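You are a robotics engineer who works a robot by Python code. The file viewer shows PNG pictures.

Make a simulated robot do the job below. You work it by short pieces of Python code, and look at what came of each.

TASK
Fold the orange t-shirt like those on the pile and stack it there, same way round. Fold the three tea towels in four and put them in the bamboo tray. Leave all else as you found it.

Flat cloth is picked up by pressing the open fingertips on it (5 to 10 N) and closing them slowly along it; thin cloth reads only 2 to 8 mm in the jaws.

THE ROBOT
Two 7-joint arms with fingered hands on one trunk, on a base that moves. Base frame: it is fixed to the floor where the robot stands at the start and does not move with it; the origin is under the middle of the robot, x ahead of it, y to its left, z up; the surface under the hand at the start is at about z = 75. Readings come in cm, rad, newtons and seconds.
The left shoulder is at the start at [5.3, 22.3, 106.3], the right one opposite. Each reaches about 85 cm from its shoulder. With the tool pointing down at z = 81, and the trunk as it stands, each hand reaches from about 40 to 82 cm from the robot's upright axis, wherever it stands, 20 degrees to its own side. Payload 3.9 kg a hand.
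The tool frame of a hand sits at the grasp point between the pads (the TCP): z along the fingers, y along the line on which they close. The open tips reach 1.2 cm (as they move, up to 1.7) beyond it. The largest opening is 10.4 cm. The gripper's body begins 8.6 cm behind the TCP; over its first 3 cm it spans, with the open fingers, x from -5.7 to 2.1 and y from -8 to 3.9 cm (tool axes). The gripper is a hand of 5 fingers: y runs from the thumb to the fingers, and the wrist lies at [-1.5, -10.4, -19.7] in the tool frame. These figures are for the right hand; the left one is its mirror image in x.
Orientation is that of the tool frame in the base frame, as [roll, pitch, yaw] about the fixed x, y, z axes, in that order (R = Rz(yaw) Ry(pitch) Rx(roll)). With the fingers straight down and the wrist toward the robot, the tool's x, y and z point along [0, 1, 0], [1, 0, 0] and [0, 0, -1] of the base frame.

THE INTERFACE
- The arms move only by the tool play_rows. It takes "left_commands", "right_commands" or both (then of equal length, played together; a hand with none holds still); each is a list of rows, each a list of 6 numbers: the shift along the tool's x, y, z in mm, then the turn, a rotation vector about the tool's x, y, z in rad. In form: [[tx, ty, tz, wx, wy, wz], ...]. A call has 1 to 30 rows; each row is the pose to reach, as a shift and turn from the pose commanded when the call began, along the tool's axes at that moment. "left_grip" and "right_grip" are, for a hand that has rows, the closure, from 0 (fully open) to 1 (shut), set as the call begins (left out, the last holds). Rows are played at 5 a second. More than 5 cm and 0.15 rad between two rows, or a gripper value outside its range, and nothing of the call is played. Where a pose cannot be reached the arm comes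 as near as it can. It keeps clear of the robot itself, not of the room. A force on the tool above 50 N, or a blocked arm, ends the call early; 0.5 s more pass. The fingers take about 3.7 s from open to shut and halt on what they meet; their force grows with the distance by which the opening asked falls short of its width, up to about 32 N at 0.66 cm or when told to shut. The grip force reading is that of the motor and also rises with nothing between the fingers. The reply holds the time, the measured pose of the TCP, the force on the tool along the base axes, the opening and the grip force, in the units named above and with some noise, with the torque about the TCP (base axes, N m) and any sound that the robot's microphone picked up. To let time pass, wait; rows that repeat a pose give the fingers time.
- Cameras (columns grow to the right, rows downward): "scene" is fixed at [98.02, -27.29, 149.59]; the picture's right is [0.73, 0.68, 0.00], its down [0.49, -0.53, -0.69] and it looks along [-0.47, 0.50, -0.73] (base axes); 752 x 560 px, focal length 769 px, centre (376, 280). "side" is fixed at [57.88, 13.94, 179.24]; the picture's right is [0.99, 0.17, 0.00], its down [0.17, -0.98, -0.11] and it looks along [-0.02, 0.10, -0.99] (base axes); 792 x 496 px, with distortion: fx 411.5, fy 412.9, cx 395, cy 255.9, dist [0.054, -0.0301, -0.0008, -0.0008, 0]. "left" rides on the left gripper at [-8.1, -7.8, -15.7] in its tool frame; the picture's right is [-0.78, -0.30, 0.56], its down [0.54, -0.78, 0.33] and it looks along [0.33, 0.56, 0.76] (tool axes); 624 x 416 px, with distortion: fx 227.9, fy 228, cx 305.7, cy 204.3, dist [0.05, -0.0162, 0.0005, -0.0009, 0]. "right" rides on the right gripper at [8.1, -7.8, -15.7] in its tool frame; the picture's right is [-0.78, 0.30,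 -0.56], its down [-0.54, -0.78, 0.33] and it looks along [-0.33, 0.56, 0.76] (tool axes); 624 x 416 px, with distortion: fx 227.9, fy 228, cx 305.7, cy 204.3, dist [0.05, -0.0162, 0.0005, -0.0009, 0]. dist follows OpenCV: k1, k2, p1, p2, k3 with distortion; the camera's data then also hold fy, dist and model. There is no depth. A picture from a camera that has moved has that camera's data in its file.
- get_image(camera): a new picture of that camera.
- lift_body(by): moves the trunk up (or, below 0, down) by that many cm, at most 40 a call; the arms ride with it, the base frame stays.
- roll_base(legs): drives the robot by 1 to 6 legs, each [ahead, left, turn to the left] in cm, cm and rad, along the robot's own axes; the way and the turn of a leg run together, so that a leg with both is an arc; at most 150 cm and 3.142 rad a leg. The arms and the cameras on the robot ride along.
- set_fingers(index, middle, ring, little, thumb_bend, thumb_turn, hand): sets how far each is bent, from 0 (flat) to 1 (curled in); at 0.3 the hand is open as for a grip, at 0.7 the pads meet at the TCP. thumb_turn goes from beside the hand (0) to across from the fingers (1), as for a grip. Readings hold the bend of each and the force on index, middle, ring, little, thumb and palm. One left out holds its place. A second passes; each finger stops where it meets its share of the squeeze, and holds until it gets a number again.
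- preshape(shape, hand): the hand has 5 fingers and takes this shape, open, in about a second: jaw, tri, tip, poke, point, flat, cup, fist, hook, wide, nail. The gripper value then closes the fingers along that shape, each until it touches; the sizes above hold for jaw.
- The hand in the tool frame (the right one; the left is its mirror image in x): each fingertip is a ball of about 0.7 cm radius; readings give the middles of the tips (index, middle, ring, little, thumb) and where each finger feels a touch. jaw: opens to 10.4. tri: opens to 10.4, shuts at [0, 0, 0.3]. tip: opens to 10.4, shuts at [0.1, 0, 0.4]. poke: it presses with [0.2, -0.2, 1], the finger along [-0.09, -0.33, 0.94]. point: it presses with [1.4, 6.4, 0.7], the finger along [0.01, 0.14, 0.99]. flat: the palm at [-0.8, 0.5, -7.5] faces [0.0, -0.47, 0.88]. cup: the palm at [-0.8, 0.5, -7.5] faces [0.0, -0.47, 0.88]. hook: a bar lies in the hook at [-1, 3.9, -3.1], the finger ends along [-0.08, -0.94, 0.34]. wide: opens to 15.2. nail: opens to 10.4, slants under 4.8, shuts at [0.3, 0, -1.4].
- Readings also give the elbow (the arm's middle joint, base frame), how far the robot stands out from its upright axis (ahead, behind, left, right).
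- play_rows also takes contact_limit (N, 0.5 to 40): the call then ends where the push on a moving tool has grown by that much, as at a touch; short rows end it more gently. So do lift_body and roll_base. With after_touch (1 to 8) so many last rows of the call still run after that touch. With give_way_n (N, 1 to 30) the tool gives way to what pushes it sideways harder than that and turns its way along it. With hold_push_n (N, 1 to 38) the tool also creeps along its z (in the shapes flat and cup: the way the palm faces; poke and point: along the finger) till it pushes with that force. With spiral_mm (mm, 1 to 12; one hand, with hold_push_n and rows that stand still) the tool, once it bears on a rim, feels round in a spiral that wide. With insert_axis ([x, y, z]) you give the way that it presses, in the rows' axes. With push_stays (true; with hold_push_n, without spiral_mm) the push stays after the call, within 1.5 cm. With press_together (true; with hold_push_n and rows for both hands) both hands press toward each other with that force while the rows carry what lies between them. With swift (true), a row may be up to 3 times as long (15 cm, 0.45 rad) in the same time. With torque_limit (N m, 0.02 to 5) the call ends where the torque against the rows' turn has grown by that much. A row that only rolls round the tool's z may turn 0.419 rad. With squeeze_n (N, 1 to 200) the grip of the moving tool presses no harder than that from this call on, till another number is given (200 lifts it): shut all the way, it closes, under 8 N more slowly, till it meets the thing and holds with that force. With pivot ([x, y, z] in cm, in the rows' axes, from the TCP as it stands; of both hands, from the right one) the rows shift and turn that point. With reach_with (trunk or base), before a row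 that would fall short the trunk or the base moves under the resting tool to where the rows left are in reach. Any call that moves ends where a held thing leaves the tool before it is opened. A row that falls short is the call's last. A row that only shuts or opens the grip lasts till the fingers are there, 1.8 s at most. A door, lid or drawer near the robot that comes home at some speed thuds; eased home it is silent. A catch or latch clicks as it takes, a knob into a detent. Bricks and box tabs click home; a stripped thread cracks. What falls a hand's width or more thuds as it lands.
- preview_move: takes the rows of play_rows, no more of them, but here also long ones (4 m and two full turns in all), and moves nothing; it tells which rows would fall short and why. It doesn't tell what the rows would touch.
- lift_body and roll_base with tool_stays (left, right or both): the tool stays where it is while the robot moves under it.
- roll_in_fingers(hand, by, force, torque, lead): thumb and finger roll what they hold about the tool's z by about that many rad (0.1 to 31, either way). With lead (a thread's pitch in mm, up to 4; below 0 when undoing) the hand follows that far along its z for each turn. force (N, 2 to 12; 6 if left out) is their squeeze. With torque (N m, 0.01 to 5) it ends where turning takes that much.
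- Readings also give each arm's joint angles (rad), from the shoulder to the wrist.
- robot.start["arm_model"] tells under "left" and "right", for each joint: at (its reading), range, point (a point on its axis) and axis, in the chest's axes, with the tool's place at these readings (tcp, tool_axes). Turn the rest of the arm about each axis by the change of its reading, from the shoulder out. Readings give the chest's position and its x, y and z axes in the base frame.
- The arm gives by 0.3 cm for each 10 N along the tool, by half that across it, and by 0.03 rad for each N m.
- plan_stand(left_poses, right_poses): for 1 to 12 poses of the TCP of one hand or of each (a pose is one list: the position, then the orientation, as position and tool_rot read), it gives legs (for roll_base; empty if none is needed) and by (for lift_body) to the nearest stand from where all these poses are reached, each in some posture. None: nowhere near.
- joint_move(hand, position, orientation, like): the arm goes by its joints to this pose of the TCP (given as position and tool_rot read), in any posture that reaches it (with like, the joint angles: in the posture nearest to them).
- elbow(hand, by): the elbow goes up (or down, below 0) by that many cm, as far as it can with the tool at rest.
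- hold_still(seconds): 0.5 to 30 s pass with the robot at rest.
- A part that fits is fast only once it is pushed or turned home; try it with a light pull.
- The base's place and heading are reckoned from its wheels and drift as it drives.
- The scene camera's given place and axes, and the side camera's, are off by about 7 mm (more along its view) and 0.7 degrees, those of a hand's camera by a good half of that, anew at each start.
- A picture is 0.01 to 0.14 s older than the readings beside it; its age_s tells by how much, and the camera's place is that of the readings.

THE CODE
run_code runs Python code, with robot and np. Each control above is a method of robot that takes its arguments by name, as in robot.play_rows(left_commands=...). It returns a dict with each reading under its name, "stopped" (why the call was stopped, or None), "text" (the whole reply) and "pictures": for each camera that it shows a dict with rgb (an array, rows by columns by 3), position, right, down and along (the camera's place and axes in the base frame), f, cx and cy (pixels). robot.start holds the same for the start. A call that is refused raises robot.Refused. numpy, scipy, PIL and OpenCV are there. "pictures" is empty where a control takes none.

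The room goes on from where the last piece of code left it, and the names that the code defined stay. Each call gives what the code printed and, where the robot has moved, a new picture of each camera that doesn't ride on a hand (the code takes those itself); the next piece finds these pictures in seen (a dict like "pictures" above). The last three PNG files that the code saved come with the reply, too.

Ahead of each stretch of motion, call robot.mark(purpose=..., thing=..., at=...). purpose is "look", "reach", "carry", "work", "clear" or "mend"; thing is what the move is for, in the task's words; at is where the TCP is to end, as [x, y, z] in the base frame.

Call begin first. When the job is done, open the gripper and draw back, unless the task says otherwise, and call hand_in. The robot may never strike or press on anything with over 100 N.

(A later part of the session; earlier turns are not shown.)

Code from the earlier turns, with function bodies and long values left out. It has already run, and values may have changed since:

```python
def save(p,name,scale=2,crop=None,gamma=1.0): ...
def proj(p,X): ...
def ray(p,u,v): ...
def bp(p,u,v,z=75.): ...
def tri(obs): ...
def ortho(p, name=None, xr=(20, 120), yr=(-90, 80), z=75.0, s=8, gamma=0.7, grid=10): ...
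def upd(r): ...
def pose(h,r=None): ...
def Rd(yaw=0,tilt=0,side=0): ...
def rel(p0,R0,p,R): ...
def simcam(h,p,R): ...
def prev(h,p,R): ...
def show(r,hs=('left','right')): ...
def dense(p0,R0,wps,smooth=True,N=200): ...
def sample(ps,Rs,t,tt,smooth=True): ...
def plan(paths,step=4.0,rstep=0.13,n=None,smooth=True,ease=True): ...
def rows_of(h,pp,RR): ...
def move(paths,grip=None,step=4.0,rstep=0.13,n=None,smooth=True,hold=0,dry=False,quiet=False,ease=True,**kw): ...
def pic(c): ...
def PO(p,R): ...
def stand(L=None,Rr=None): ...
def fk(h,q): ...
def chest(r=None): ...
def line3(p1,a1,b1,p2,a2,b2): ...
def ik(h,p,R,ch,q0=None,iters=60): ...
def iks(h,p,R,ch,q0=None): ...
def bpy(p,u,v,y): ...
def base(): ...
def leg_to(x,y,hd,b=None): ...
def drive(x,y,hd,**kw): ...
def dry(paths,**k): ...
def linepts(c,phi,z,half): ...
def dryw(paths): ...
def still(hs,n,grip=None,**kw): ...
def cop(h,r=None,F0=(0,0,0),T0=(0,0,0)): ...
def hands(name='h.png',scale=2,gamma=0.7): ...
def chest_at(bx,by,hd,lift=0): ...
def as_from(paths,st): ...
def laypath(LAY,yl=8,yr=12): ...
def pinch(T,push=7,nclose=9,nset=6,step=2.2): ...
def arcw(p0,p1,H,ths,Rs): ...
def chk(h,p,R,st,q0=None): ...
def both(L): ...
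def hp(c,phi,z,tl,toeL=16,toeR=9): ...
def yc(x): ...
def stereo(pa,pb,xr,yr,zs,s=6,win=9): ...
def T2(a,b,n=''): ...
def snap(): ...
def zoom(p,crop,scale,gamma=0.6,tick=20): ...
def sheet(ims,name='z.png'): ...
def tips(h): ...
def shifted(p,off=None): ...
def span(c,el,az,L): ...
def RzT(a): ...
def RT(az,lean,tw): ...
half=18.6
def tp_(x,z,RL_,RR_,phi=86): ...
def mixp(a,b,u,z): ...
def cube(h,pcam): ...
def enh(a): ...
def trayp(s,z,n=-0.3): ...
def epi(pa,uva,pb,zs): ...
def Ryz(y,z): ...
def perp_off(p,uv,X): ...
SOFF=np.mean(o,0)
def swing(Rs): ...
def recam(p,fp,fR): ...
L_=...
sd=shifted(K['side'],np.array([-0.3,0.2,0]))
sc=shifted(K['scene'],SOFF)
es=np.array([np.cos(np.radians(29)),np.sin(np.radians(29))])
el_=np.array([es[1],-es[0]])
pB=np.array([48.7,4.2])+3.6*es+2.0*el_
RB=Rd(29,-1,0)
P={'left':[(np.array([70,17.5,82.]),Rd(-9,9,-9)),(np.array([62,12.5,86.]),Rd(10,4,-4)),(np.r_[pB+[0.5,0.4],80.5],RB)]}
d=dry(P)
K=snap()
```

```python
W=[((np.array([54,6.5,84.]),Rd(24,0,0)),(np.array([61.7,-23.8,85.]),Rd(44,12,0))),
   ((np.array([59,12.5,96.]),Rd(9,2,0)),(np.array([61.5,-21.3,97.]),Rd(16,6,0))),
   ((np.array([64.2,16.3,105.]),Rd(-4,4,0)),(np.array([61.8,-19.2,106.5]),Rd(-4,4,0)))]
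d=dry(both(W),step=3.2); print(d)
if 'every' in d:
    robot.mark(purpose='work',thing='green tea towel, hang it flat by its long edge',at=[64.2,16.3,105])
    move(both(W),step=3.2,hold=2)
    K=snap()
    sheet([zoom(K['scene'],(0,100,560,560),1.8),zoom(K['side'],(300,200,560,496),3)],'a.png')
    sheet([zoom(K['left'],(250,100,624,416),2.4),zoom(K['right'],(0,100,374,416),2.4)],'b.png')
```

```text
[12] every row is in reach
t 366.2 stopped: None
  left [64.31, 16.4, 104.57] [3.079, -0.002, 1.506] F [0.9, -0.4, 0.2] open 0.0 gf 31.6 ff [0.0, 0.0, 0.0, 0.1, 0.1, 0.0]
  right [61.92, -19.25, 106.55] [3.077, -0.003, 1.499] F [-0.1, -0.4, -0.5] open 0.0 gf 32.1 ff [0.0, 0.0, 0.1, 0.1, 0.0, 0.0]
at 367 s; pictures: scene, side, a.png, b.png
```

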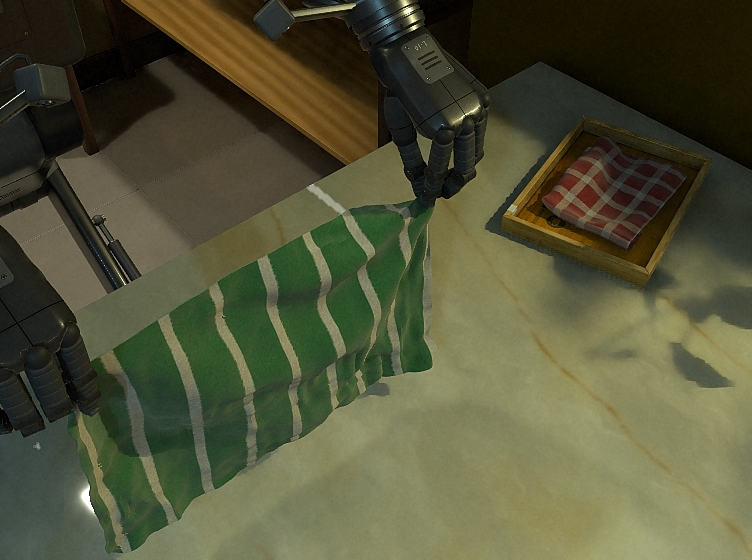

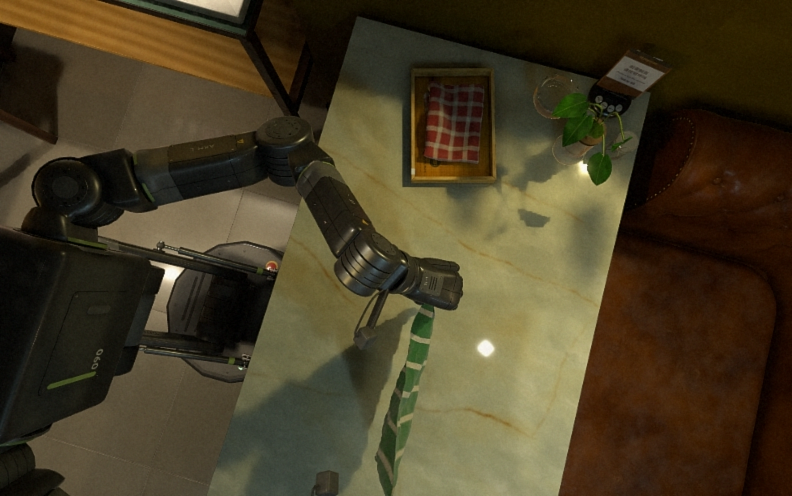

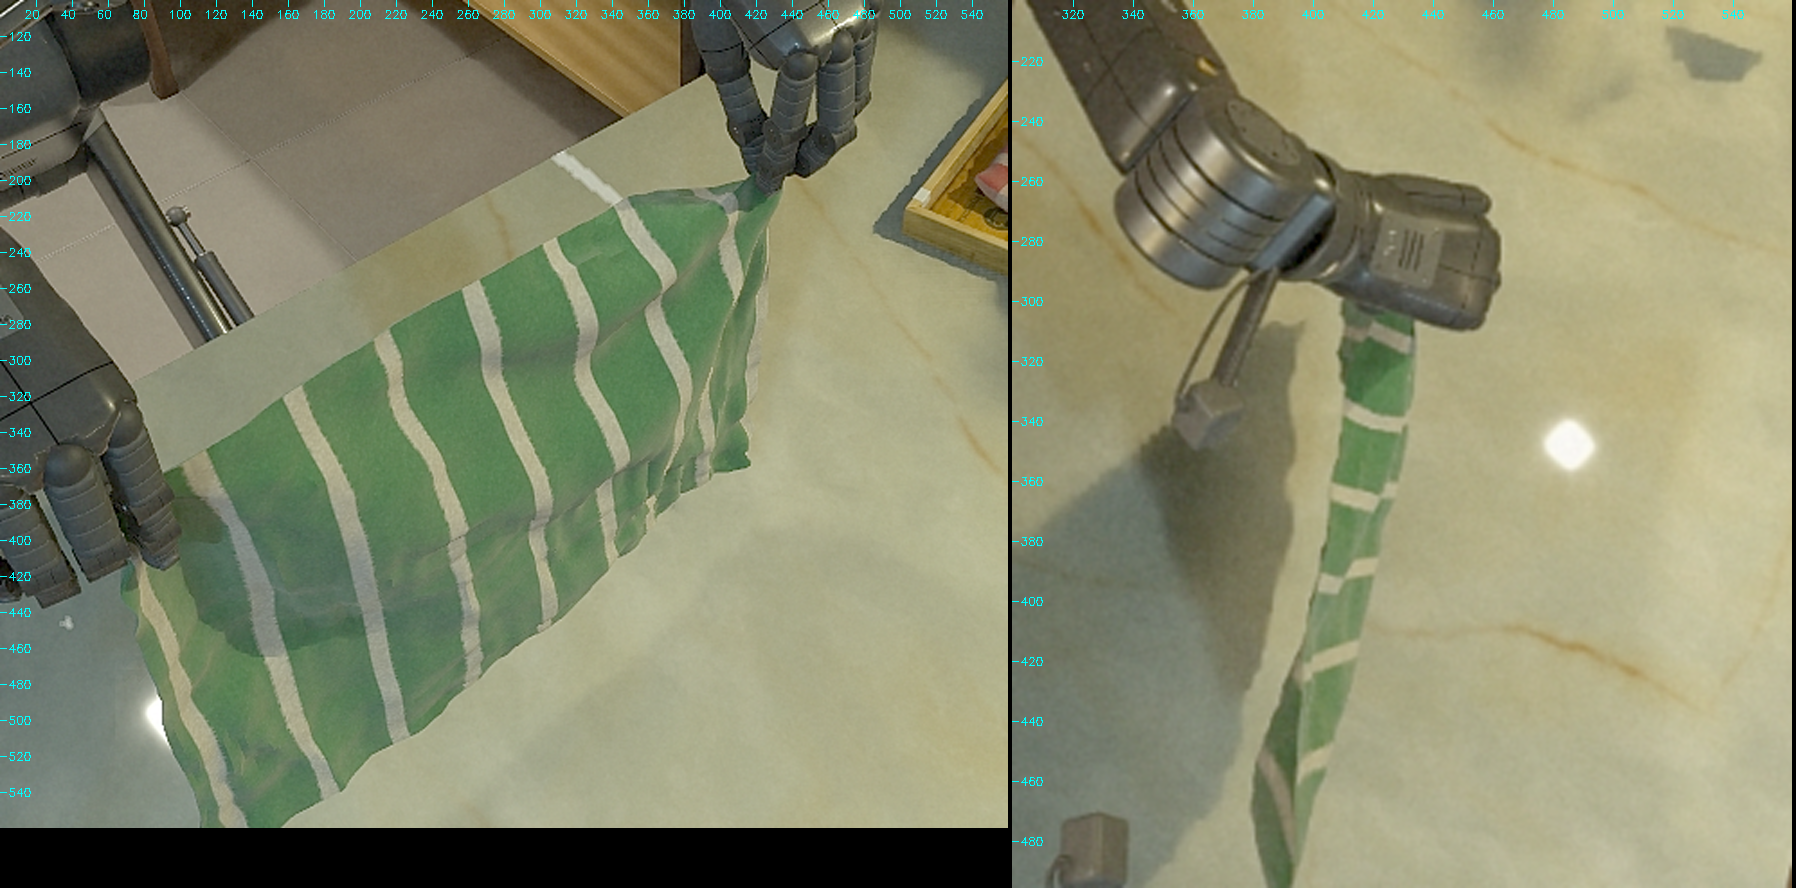

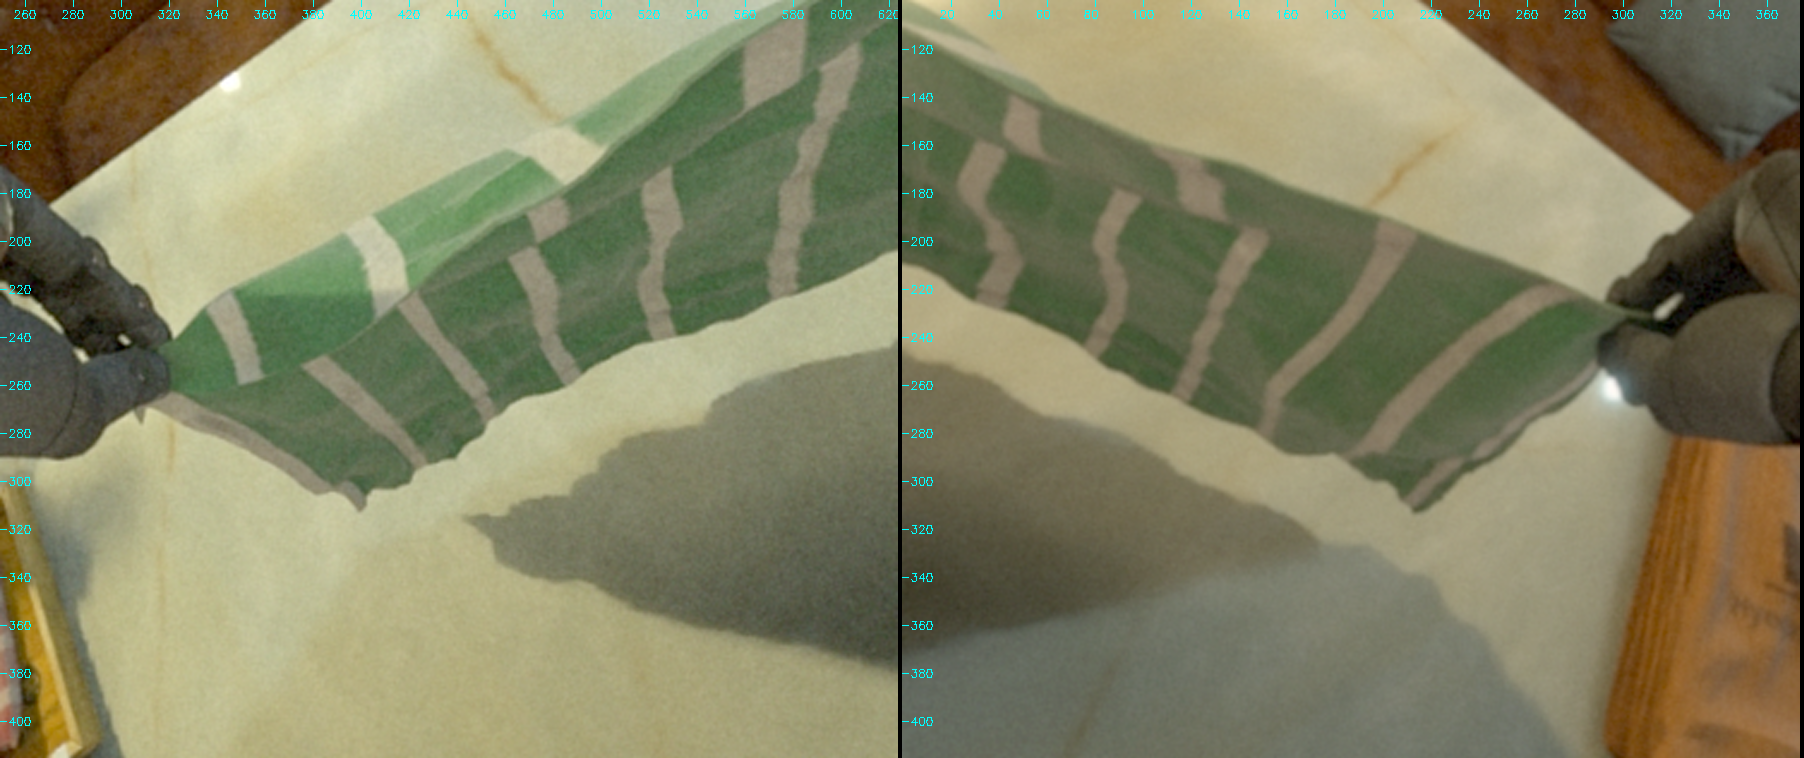

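```python
K=snap(); sc=shifted(K['scene'],SOFF)
sheet([zoom(K['scene'],(380,300,470,400),5,tick=10),zoom(K['scene'],(70,460,170,560),5,tick=10),zoom(K['left'],(370,270,440,340),6,tick=10),zoom(K['right'],(180,270,250,340),6,tick=10)],'a.png')
print(half); print([ (np.round(a[0],1),np.round(b[0],1)) for a,b in L_] if isinstance(L_,list) else L_)
```

```text
18.6
41.3
at 369 s; pictures: a.png
```

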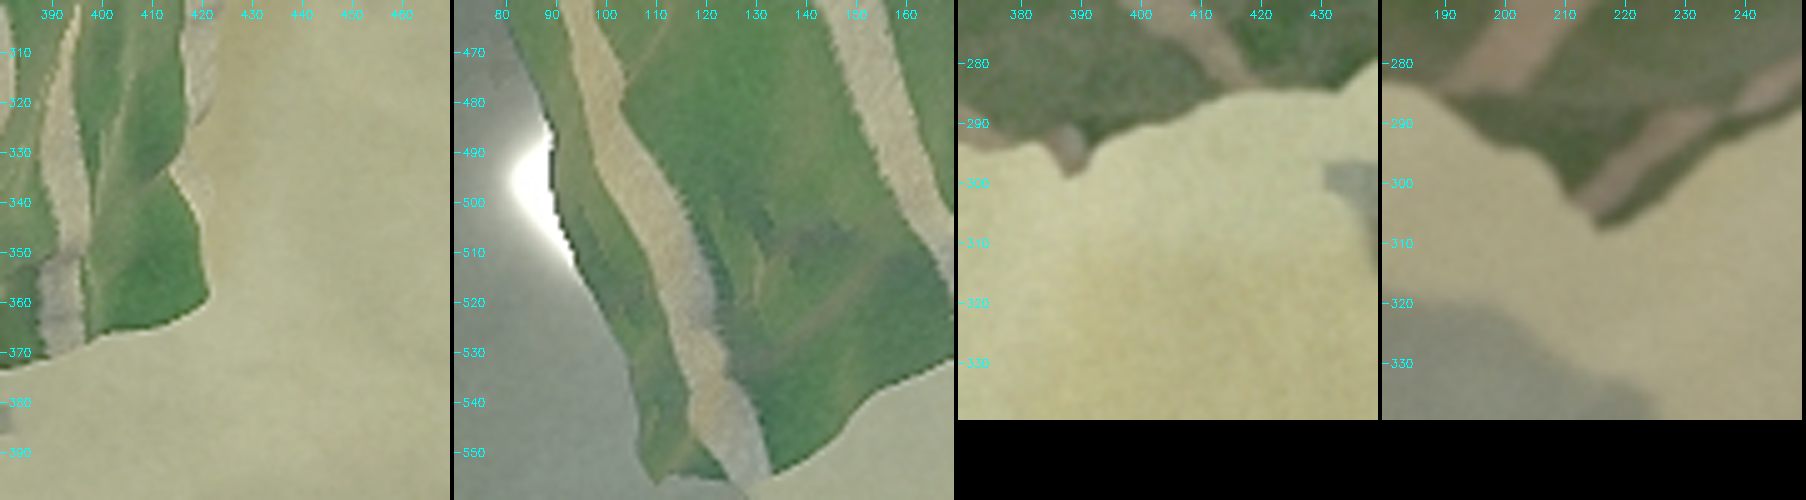

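```python
A_=T2((sc,421,359),(K['left'],388,299),'A'); D_=T2((sc,110,556),(K['right'],215,308),'D')
def hp(x,zl,zr,tl,dxl=0,hf=17.85):
    l,rr=linepts((x,-1.4-(x-63)*0.07),86,0,hf); l[2]=zl; rr[2]=zr; l[0]+=dxl
    return (l,Rd(-4,tl,0)),(rr,Rd(-4,tl,0))
LY=[hp(61.5,99.5,102.5,0),hp(54,92.7,95.5,-6),hp(45,86,88,-12,1),hp(38.5,82.5,83,-15,3)]
print(dry(both(LY),step=2.8))
for (l,RL_),(r_,RR_) in LY: print(chk('left',l,RL_,(0,0,-5.3,7)),chk('right',r_,RR_,(0,0,-5.3,7)))
```

```text
A [63.4 18.9 76.1] [array([ 5.1, -2.3]), array([4.2, 0.4])]
D [ 58.9 -21.2  80.2] [array([ 4.1, -1.1]), array([1.6, 1.7])]
[16] every row is in reach
l e0.0 m0.48(j6) el[ 33.  39. 107.] r e0.0 m0.48(j6) el[ 29. -40. 111.]
l e0.0 m0.48(j6) el[ 30.  42. 105.] r e0.0 m0.49(j6) el[ 27. -43. 110.]
l e0.0 m0.47(j4) el[ 26.  45. 102.] r e0.0 m0.48(j4) el[ 24. -46. 107.]
l e0.0 m0.37(j4) el[ 23.  46. 101.] r e0.0 m0.31(j4) el[ 21. -47. 104.]
at 369 s; pictures: scene, side
```

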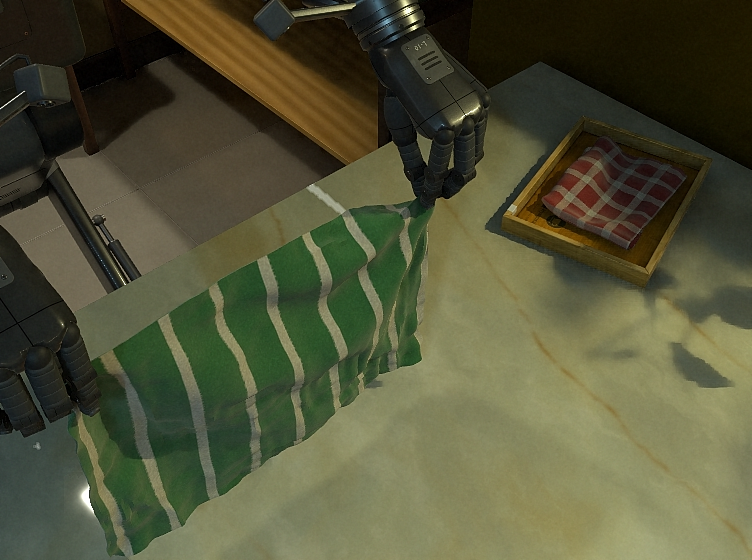

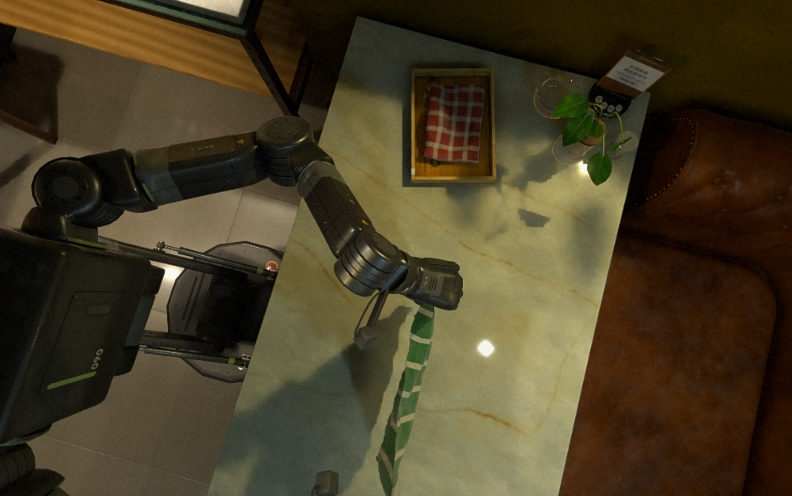

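```python
K=snap(); sc=shifted(K['scene'],SOFF)
for z in (76,78,80,82,84): print(z,bp(sc,421,359,z).round(1),bp(K['left'],388,299,z).round(1), bp(sc,110,556,z).round(1),bp(K['right'],215,308,z).round(1))
sheet([zoom(K['left'],(300,180,624,340),3,tick=10),zoom(K['scene'],(200,300,450,520),3,tick=10)],'a.png')
```

```text
76 [63.1 18.3 76. ] [63.7 19.6 76. ] [ 56.3 -21.2  76. ] [ 59.6 -21.9  76. ]
78 [64.  17.1 78. ] [63.3 19.1 78. ] [ 57.5 -21.3  78. ] [ 59.3 -21.4  78. ]
80 [65.  15.8 80. ] [62.9 18.6 80. ] [ 58.6 -21.5  80. ] [ 59.  -20.9  80. ]
82 [65.9 14.6 82. ] [62.5 18.1 82. ] [ 59.7 -21.7  82. ] [ 58.8 -20.4  82. ]
84 [66.8 13.4 84. ] [62.1 17.6 84. ] [ 60.8 -21.8  84. ] [ 58.5 -19.9  84. ]
at 369 s; pictures: a.png
```

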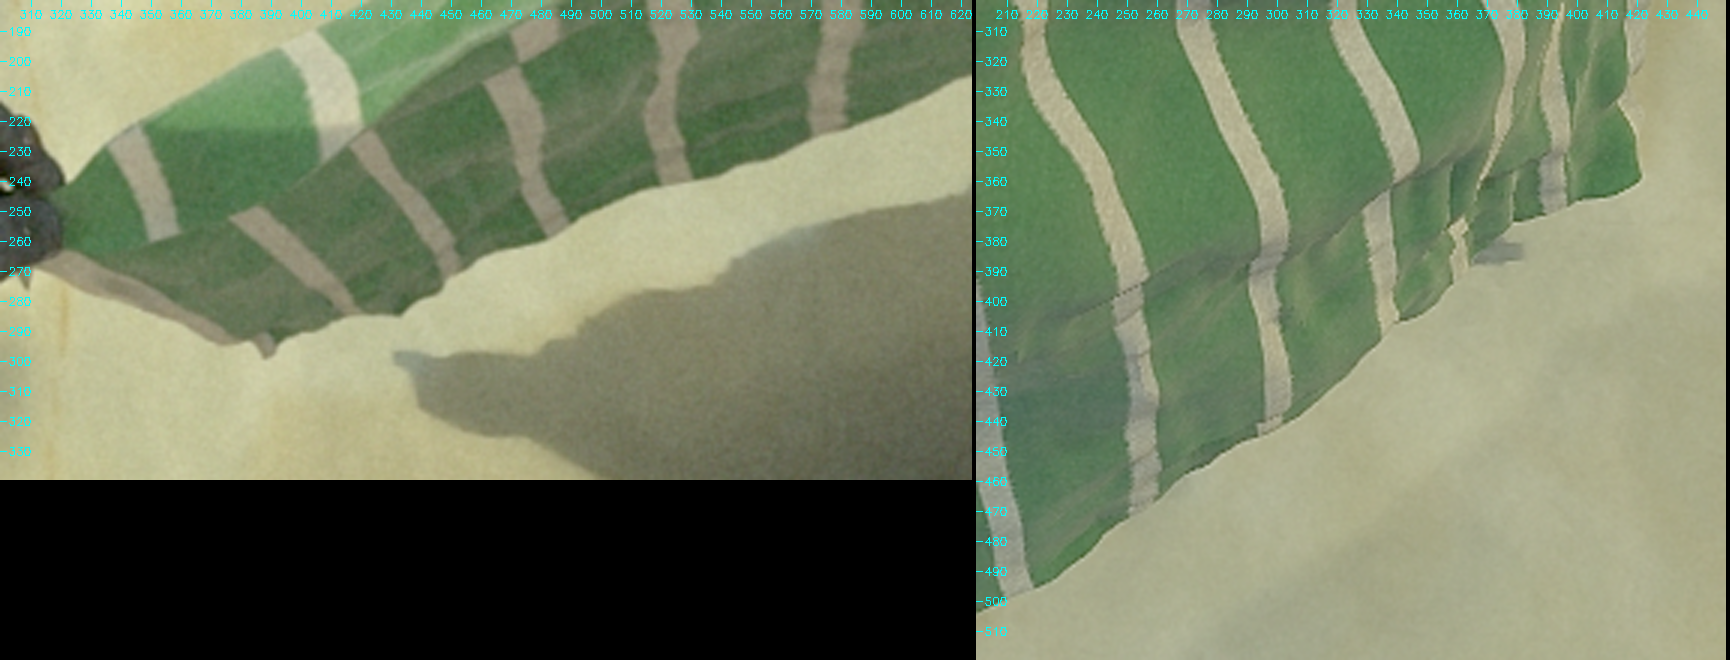

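```python
for a,b in [((418,284),(392,370)),((450,271),(361,393)),((485,256),(337,409)),((526,241),(298,443)),((576,223),(256,469))]:
    T2((K['left'],*a),(sc,*b))
T2((K['left'],389,298),(K['right'],1,1)) if 0 else None
sheet([zoom(K['right'],(0,120,260,330),5,tick=10)],'a.png')
```

```text
[63.  13.4 78.6] [array([1.5, 0.2]), array([ 1.7, -0.5])]
 [62.6  8.5 78.7] [array([1. , 0.1]), array([ 1.1, -0.2])]
 [62.4  4.2 80. ] [array([-3.9, -0.5]), array([-3.8,  0.5])]
 [61.9 -1.  78.8] [array([-2.5, -0.3]), array([-2.2,  0.1])]
 [61.2 -6.1 79.2] [array([-2.4, -0.2]), array([-1.9, -0.1])]
at 369 s; pictures: a.png
```

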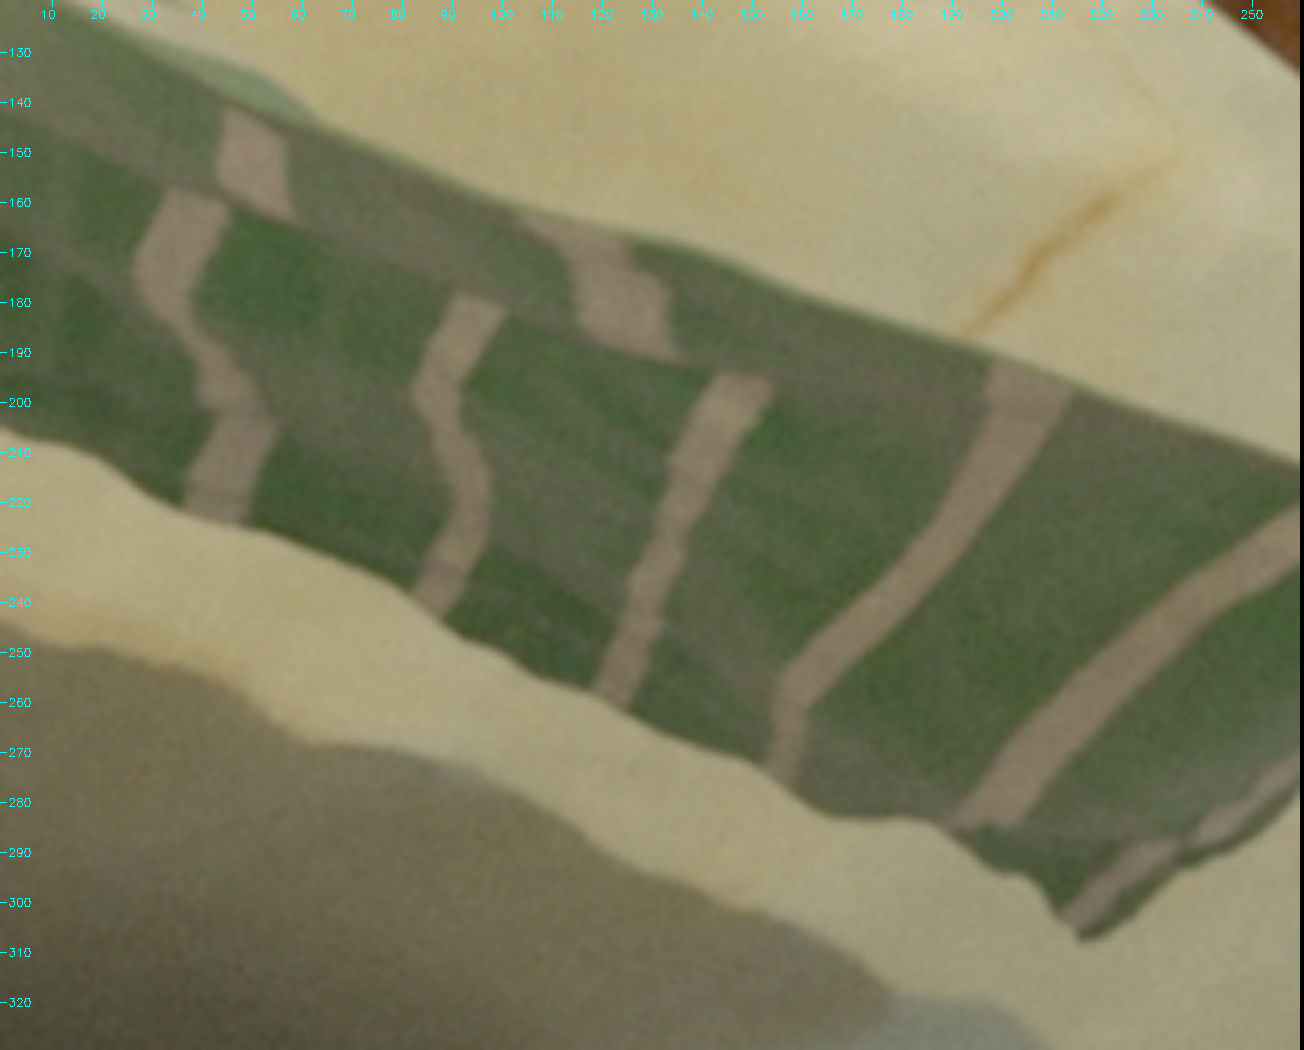

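```python
LY=[hp(62.3,102.0,102.6,2),hp(58.5,100.0,100.4,-2),hp(52,94.5,94.8,-7),hp(44,87.5,87.7,-12,0.3),hp(37.8,83,83,-15,0.5)]
d=dry(both(LY),step=2.5); print(d)
if 'every' in d:
    robot.mark(purpose='work',thing='green tea towel, lay it flat',at=list(LY[-1][0][0].round(1)))
    move(both(LY),step=2.5)
    K=snap(); sd=shifted(K['side'],np.array([-0.3,0.2,0])); sc=shifted(K['scene'],SOFF)
    sheet([ortho(sd,None,(32,68),(-28,26),75.3,16,grid=4),ortho(sc,None,(32,68),(-28,26),75.3,16,grid=4)],'a.png')
    sheet([zoom(K['left'],(200,60,624,416),2),zoom(K['right'],(0,60,424,416),2)],'b.png')
```

```text
[18] every row is in reach
t 373.7 stopped: None
  left [39.63, 18.23, 82.97] [-2.882, -0.002, 1.499] F [0.7, -1.0, -0.1] open 0.0 gf 32.1 ff [0.0, 0.0, 0.0, 0.1, 0.1, 0.0]
  right [36.69, -17.35, 82.97] [-2.882, 0.003, 1.5] F [0.1, -0.1, -0.2] open 0.0 gf 31.4 ff [0.1, 0.0, 0.0, 0.0, 0.0, 0.0]
at 374 s; pictures: scene, side, a.png, b.png
```

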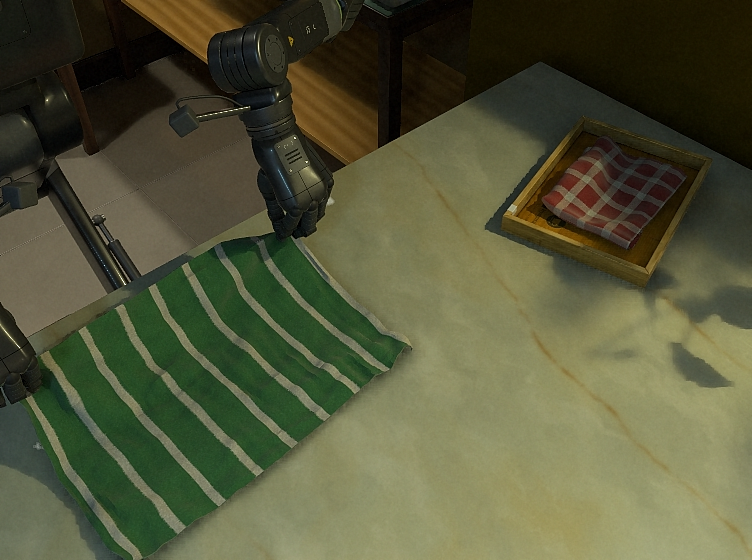

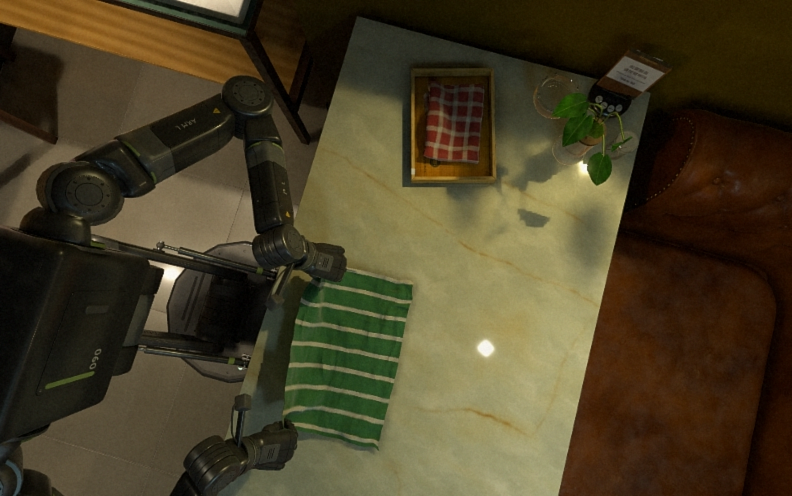

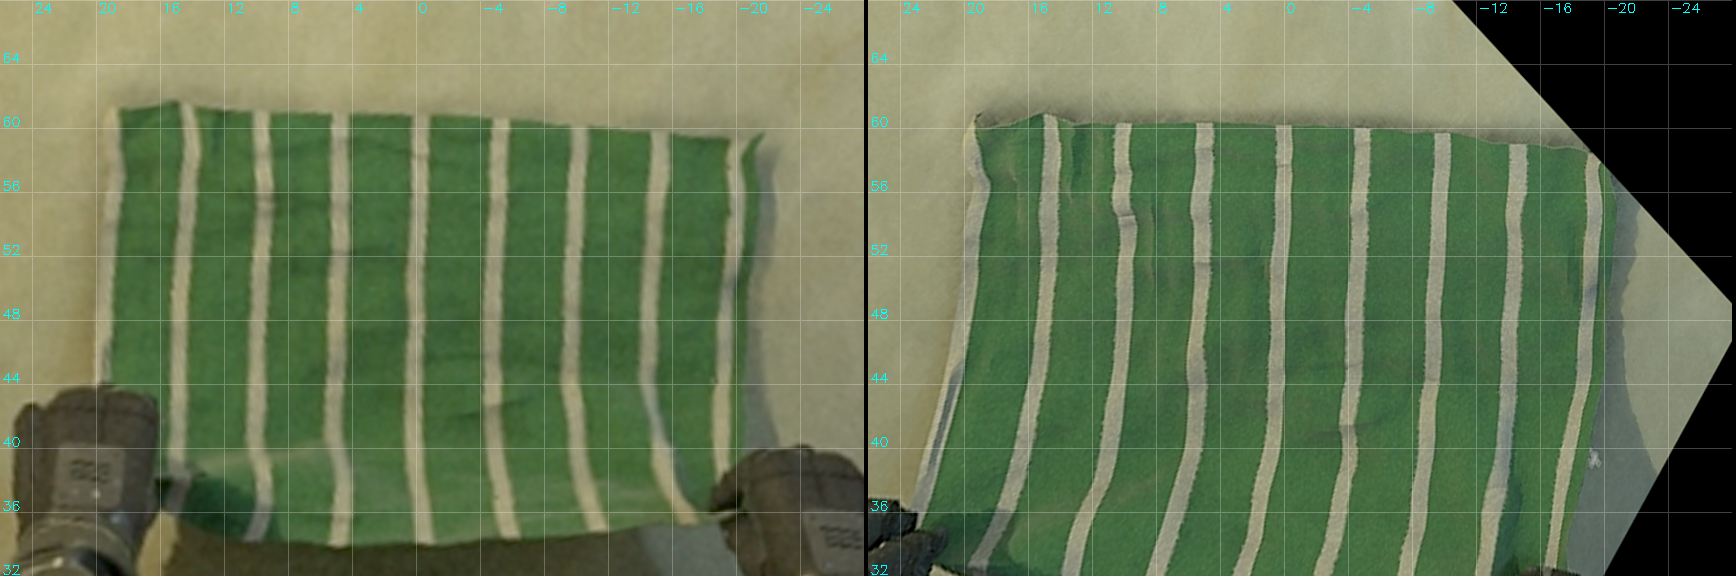

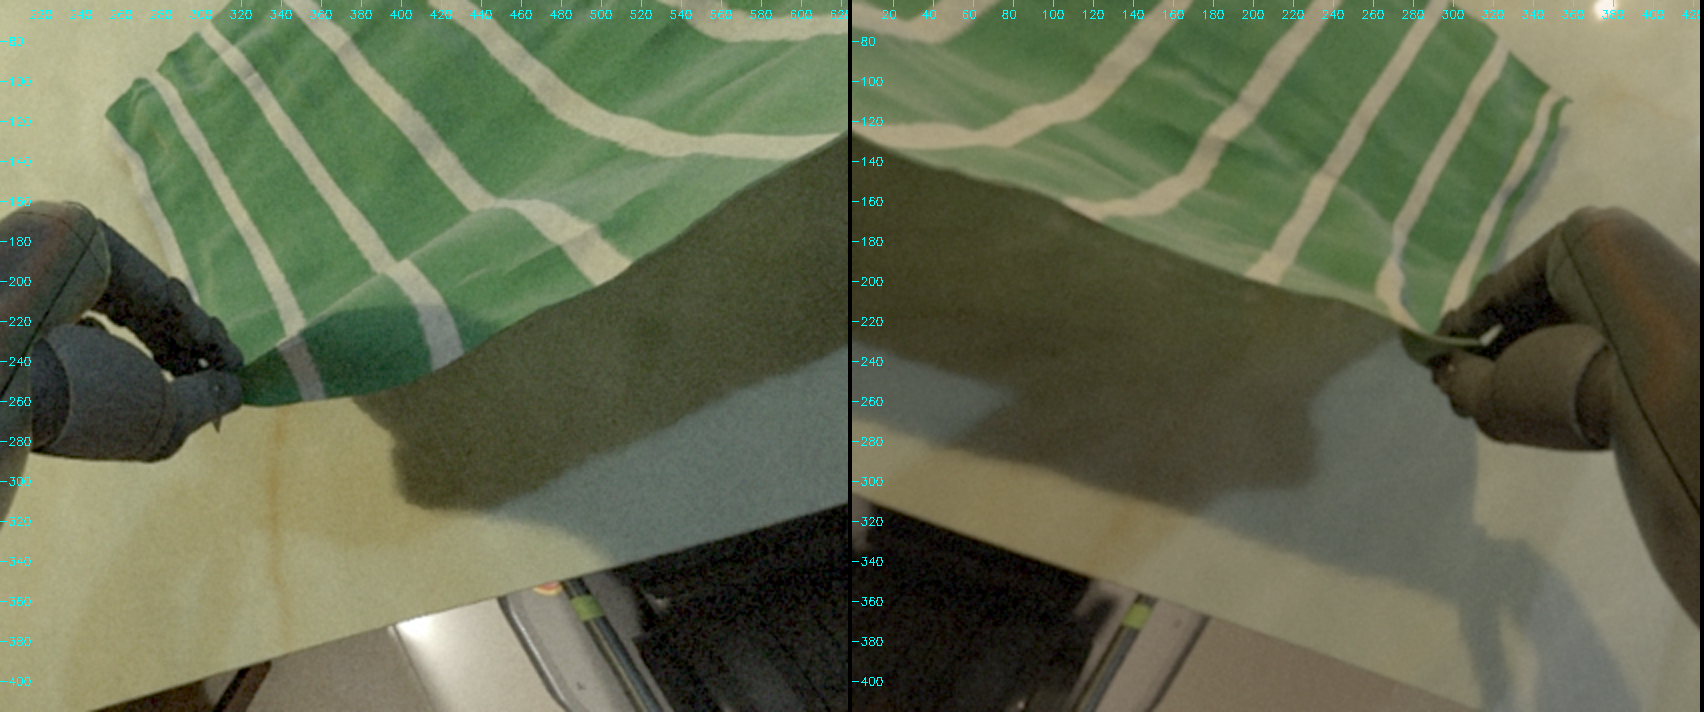

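```python
l0,r0=pose('left')[0],pose('right')[0]
lf=np.array([57.8,17.3,77.4]); rf=np.array([57.2,-18.4,77.4])
FO=[]
for u,z in [(0.22,86),(0.52,86.3),(0.82,83),(1,77.4)]:
    FO.append(((mixp(l0,lf,u,z),Rd(-3,-15,0)),(mixp(r0,rf,u,z),Rd(-3,-15,0))))
d=dry(both(FO),step=2.5); print(d)
if 'every' in d:
    robot.mark(purpose='work',thing='green tea towel, first fold',at=list(lf))
    move(both(FO),step=2.5)
    K=snap(); sd=shifted(K['side'],np.array([-0.3,0.2,0])); sc=shifted(K['scene'],SOFF)
    sheet([ortho(sd,None,(32,68),(-28,26),75.5,16,grid=4),ortho(sc,None,(32,68),(-28,26),75.5,16,grid=4)],'a.png')
    sheet([zoom(K['left'],(200,100,624,416),2),zoom(K['right'],(0,100,424,416),2)],'b.png')
```

```text
[13] every row is in reach
t 377.2 stopped: None
  left [57.8, 17.32, 77.34] [-2.88, 0.0, 1.515] F [0.3, -1.3, 0.4] open 0.0 gf 31.9 ff [0.0, 0.1, 0.0, 0.0, 0.1, 0.1]
  right [57.18, -18.38, 77.34] [-2.885, -0.003, 1.519] F [0.2, -0.5, -0.1] open 0.0 gf 32.1 ff [0.1, 0.0, 0.0, 0.1, 0.0, 0.1]
at 377 s; pictures: scene, side, a.png, b.png
```

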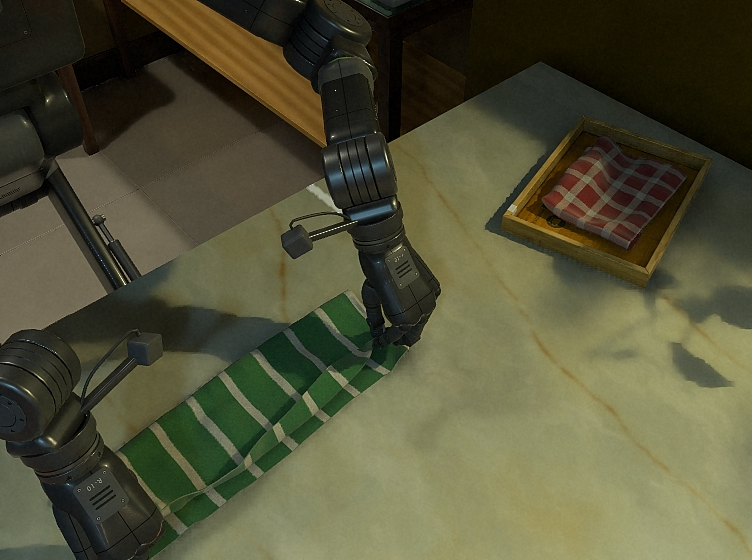

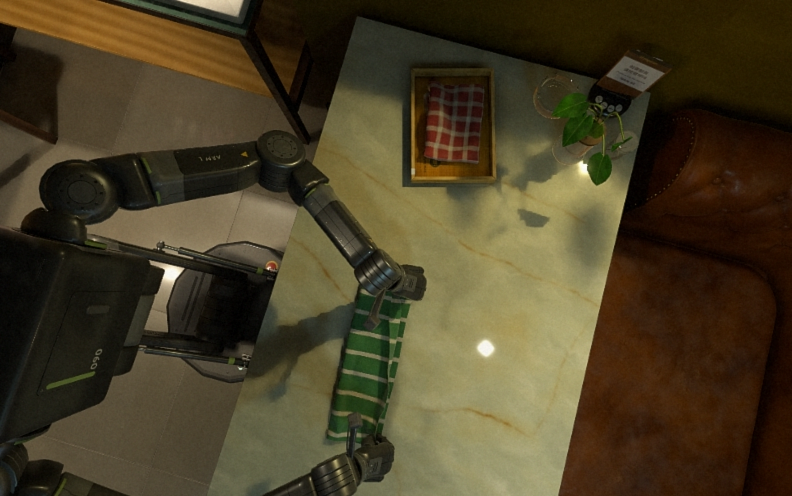

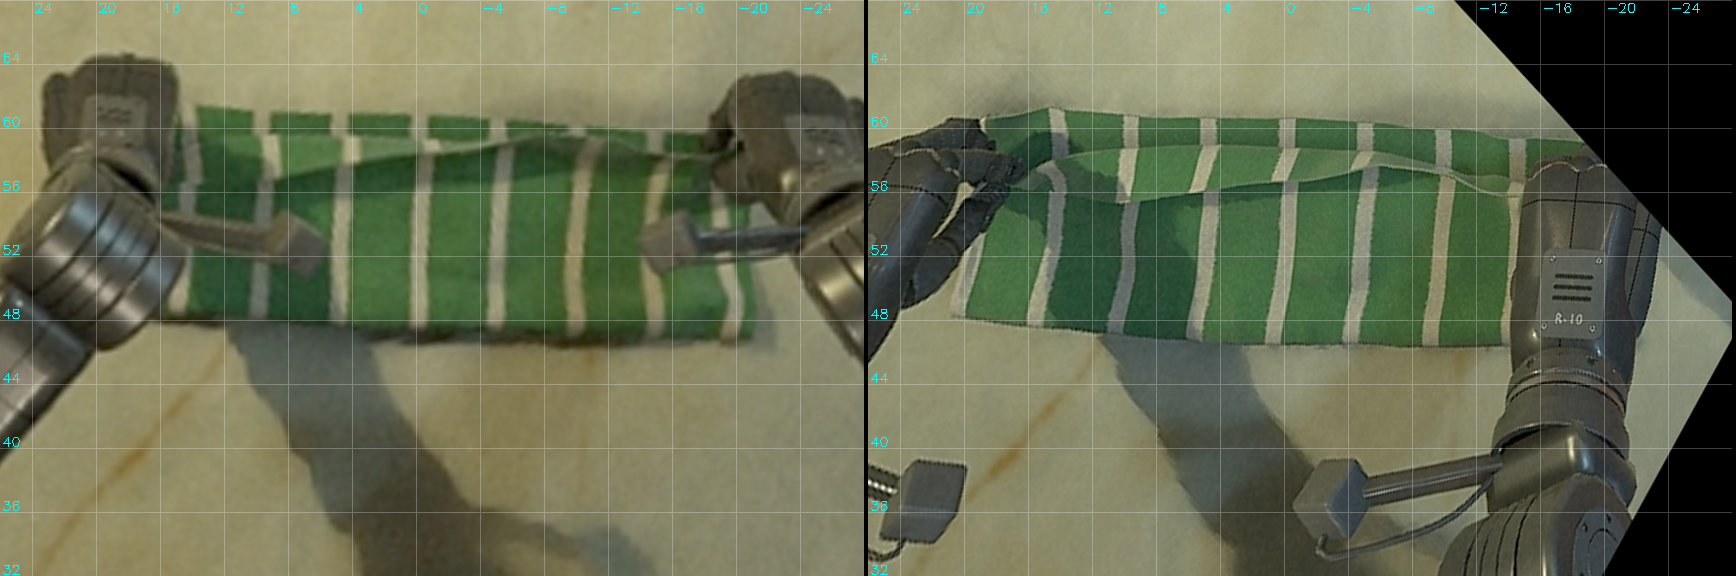

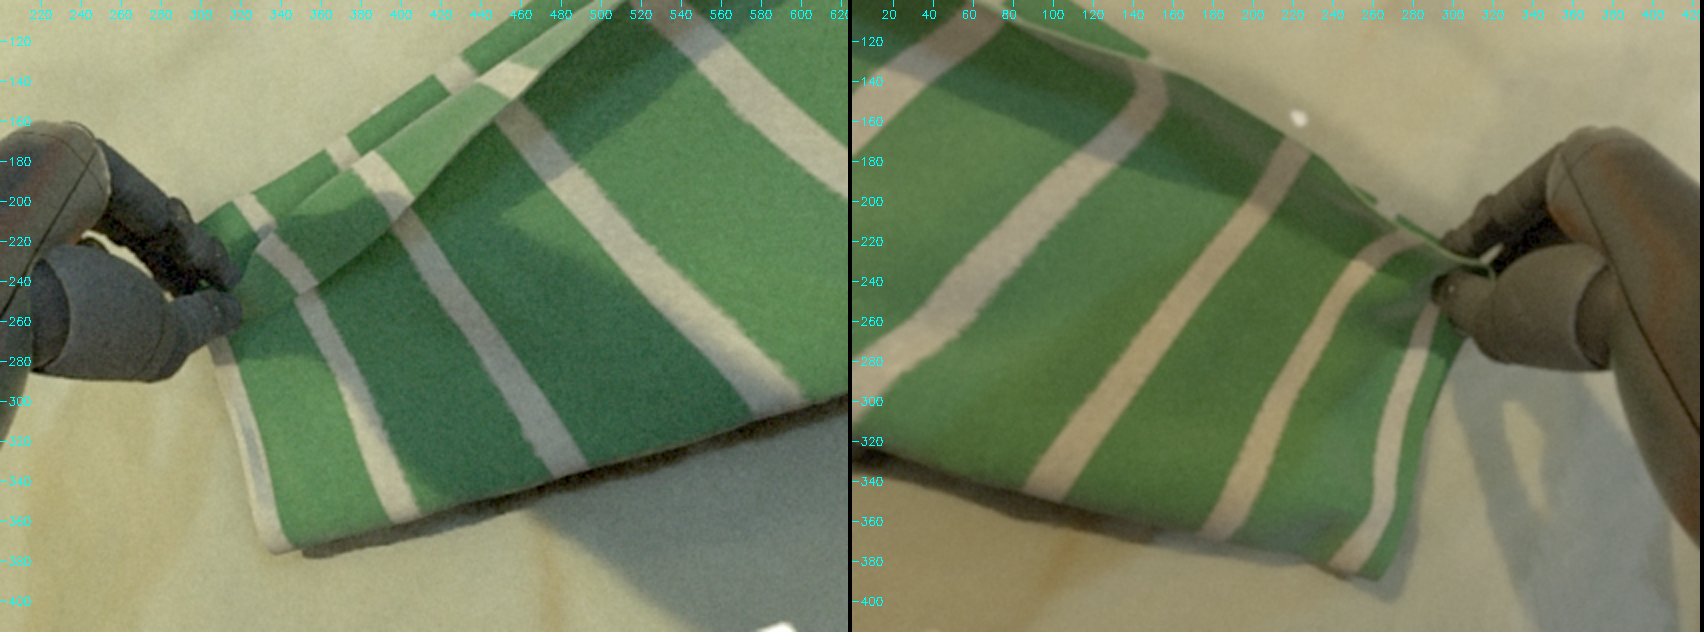

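```python
l0,r0=pose('left')[0],pose('right')[0]; Rr=Rd(-3,-15,0)
robot.mark(purpose='clear',thing='green tea towel',at=list((l0+[4,0,7]).round(1)))
move({'left':[(l0+[-1.0,0,0.1],Rr)],'right':[(r0+[-0.8,0,0.1],Rr)]},n=2,hold=4,grip={'left':0.72,'right':0.72})
move({'left':[(l0+[1.5,0,0.6],Rr),(l0+[4.5,0.3,1.5],Rr),(l0+[4.5,1,9],Rd(-15,-10,0))],'right':[(r0+[1.5,0,0.6],Rr),(r0+[4.5,-0.3,1.5],Rr),(r0+[3,-4,10],Rd(0,-8,0))]},step=2.5)
K=snap(); sd=shifted(K['side'],np.array([-0.3,0.2,0])); sc=shifted(K['scene'],SOFF)
sheet([ortho(sd,None,(36,72),(-28,26),75.5,16,grid=4),ortho(sc,None,(36,72),(-28,26),75.5,16,grid=4)],'a.png')
sheet([zoom(K['left'],(200,100,624,416),2),zoom(K['right'],(0,100,424,416),2)],'b.png')
```

```text
t 379.2 stopped: None
  left [56.72, 17.21, 77.51] [-2.878, 0.0, 1.522] F [0.6, -1.2, -0.1] open 3.12 gf 0.3 ff [0.1, 0.1, 0.0, 0.0, 0.1, 0.0]
  right [56.39, -18.37, 77.43] [-2.876, 0.003, 1.519] F [0.0, -0.2, -0.2] open 3.1 gf 0.1 ff [0.1, 0.0, 0.1, 0.1, 0.0, 0.0]
t 381.4 stopped: None
  left [62.38, 18.37, 86.34] [-2.969, 0.004, 1.308] F [0.5, -0.9, 0.1] open 3.12 gf 0.1 ff [0.0, 0.0, 0.1, 0.0, 0.1, 0.1]
  right [60.16, -22.42, 87.34] [-3.004, -0.002, 1.569] F [-0.1, -0.1, -0.4] open 3.1 gf 0.1 ff [0.1, 0.0, 0.0, 0.1, 0.1, 0.1]
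at 381 s; pictures: scene, side, a.png, b.png
```

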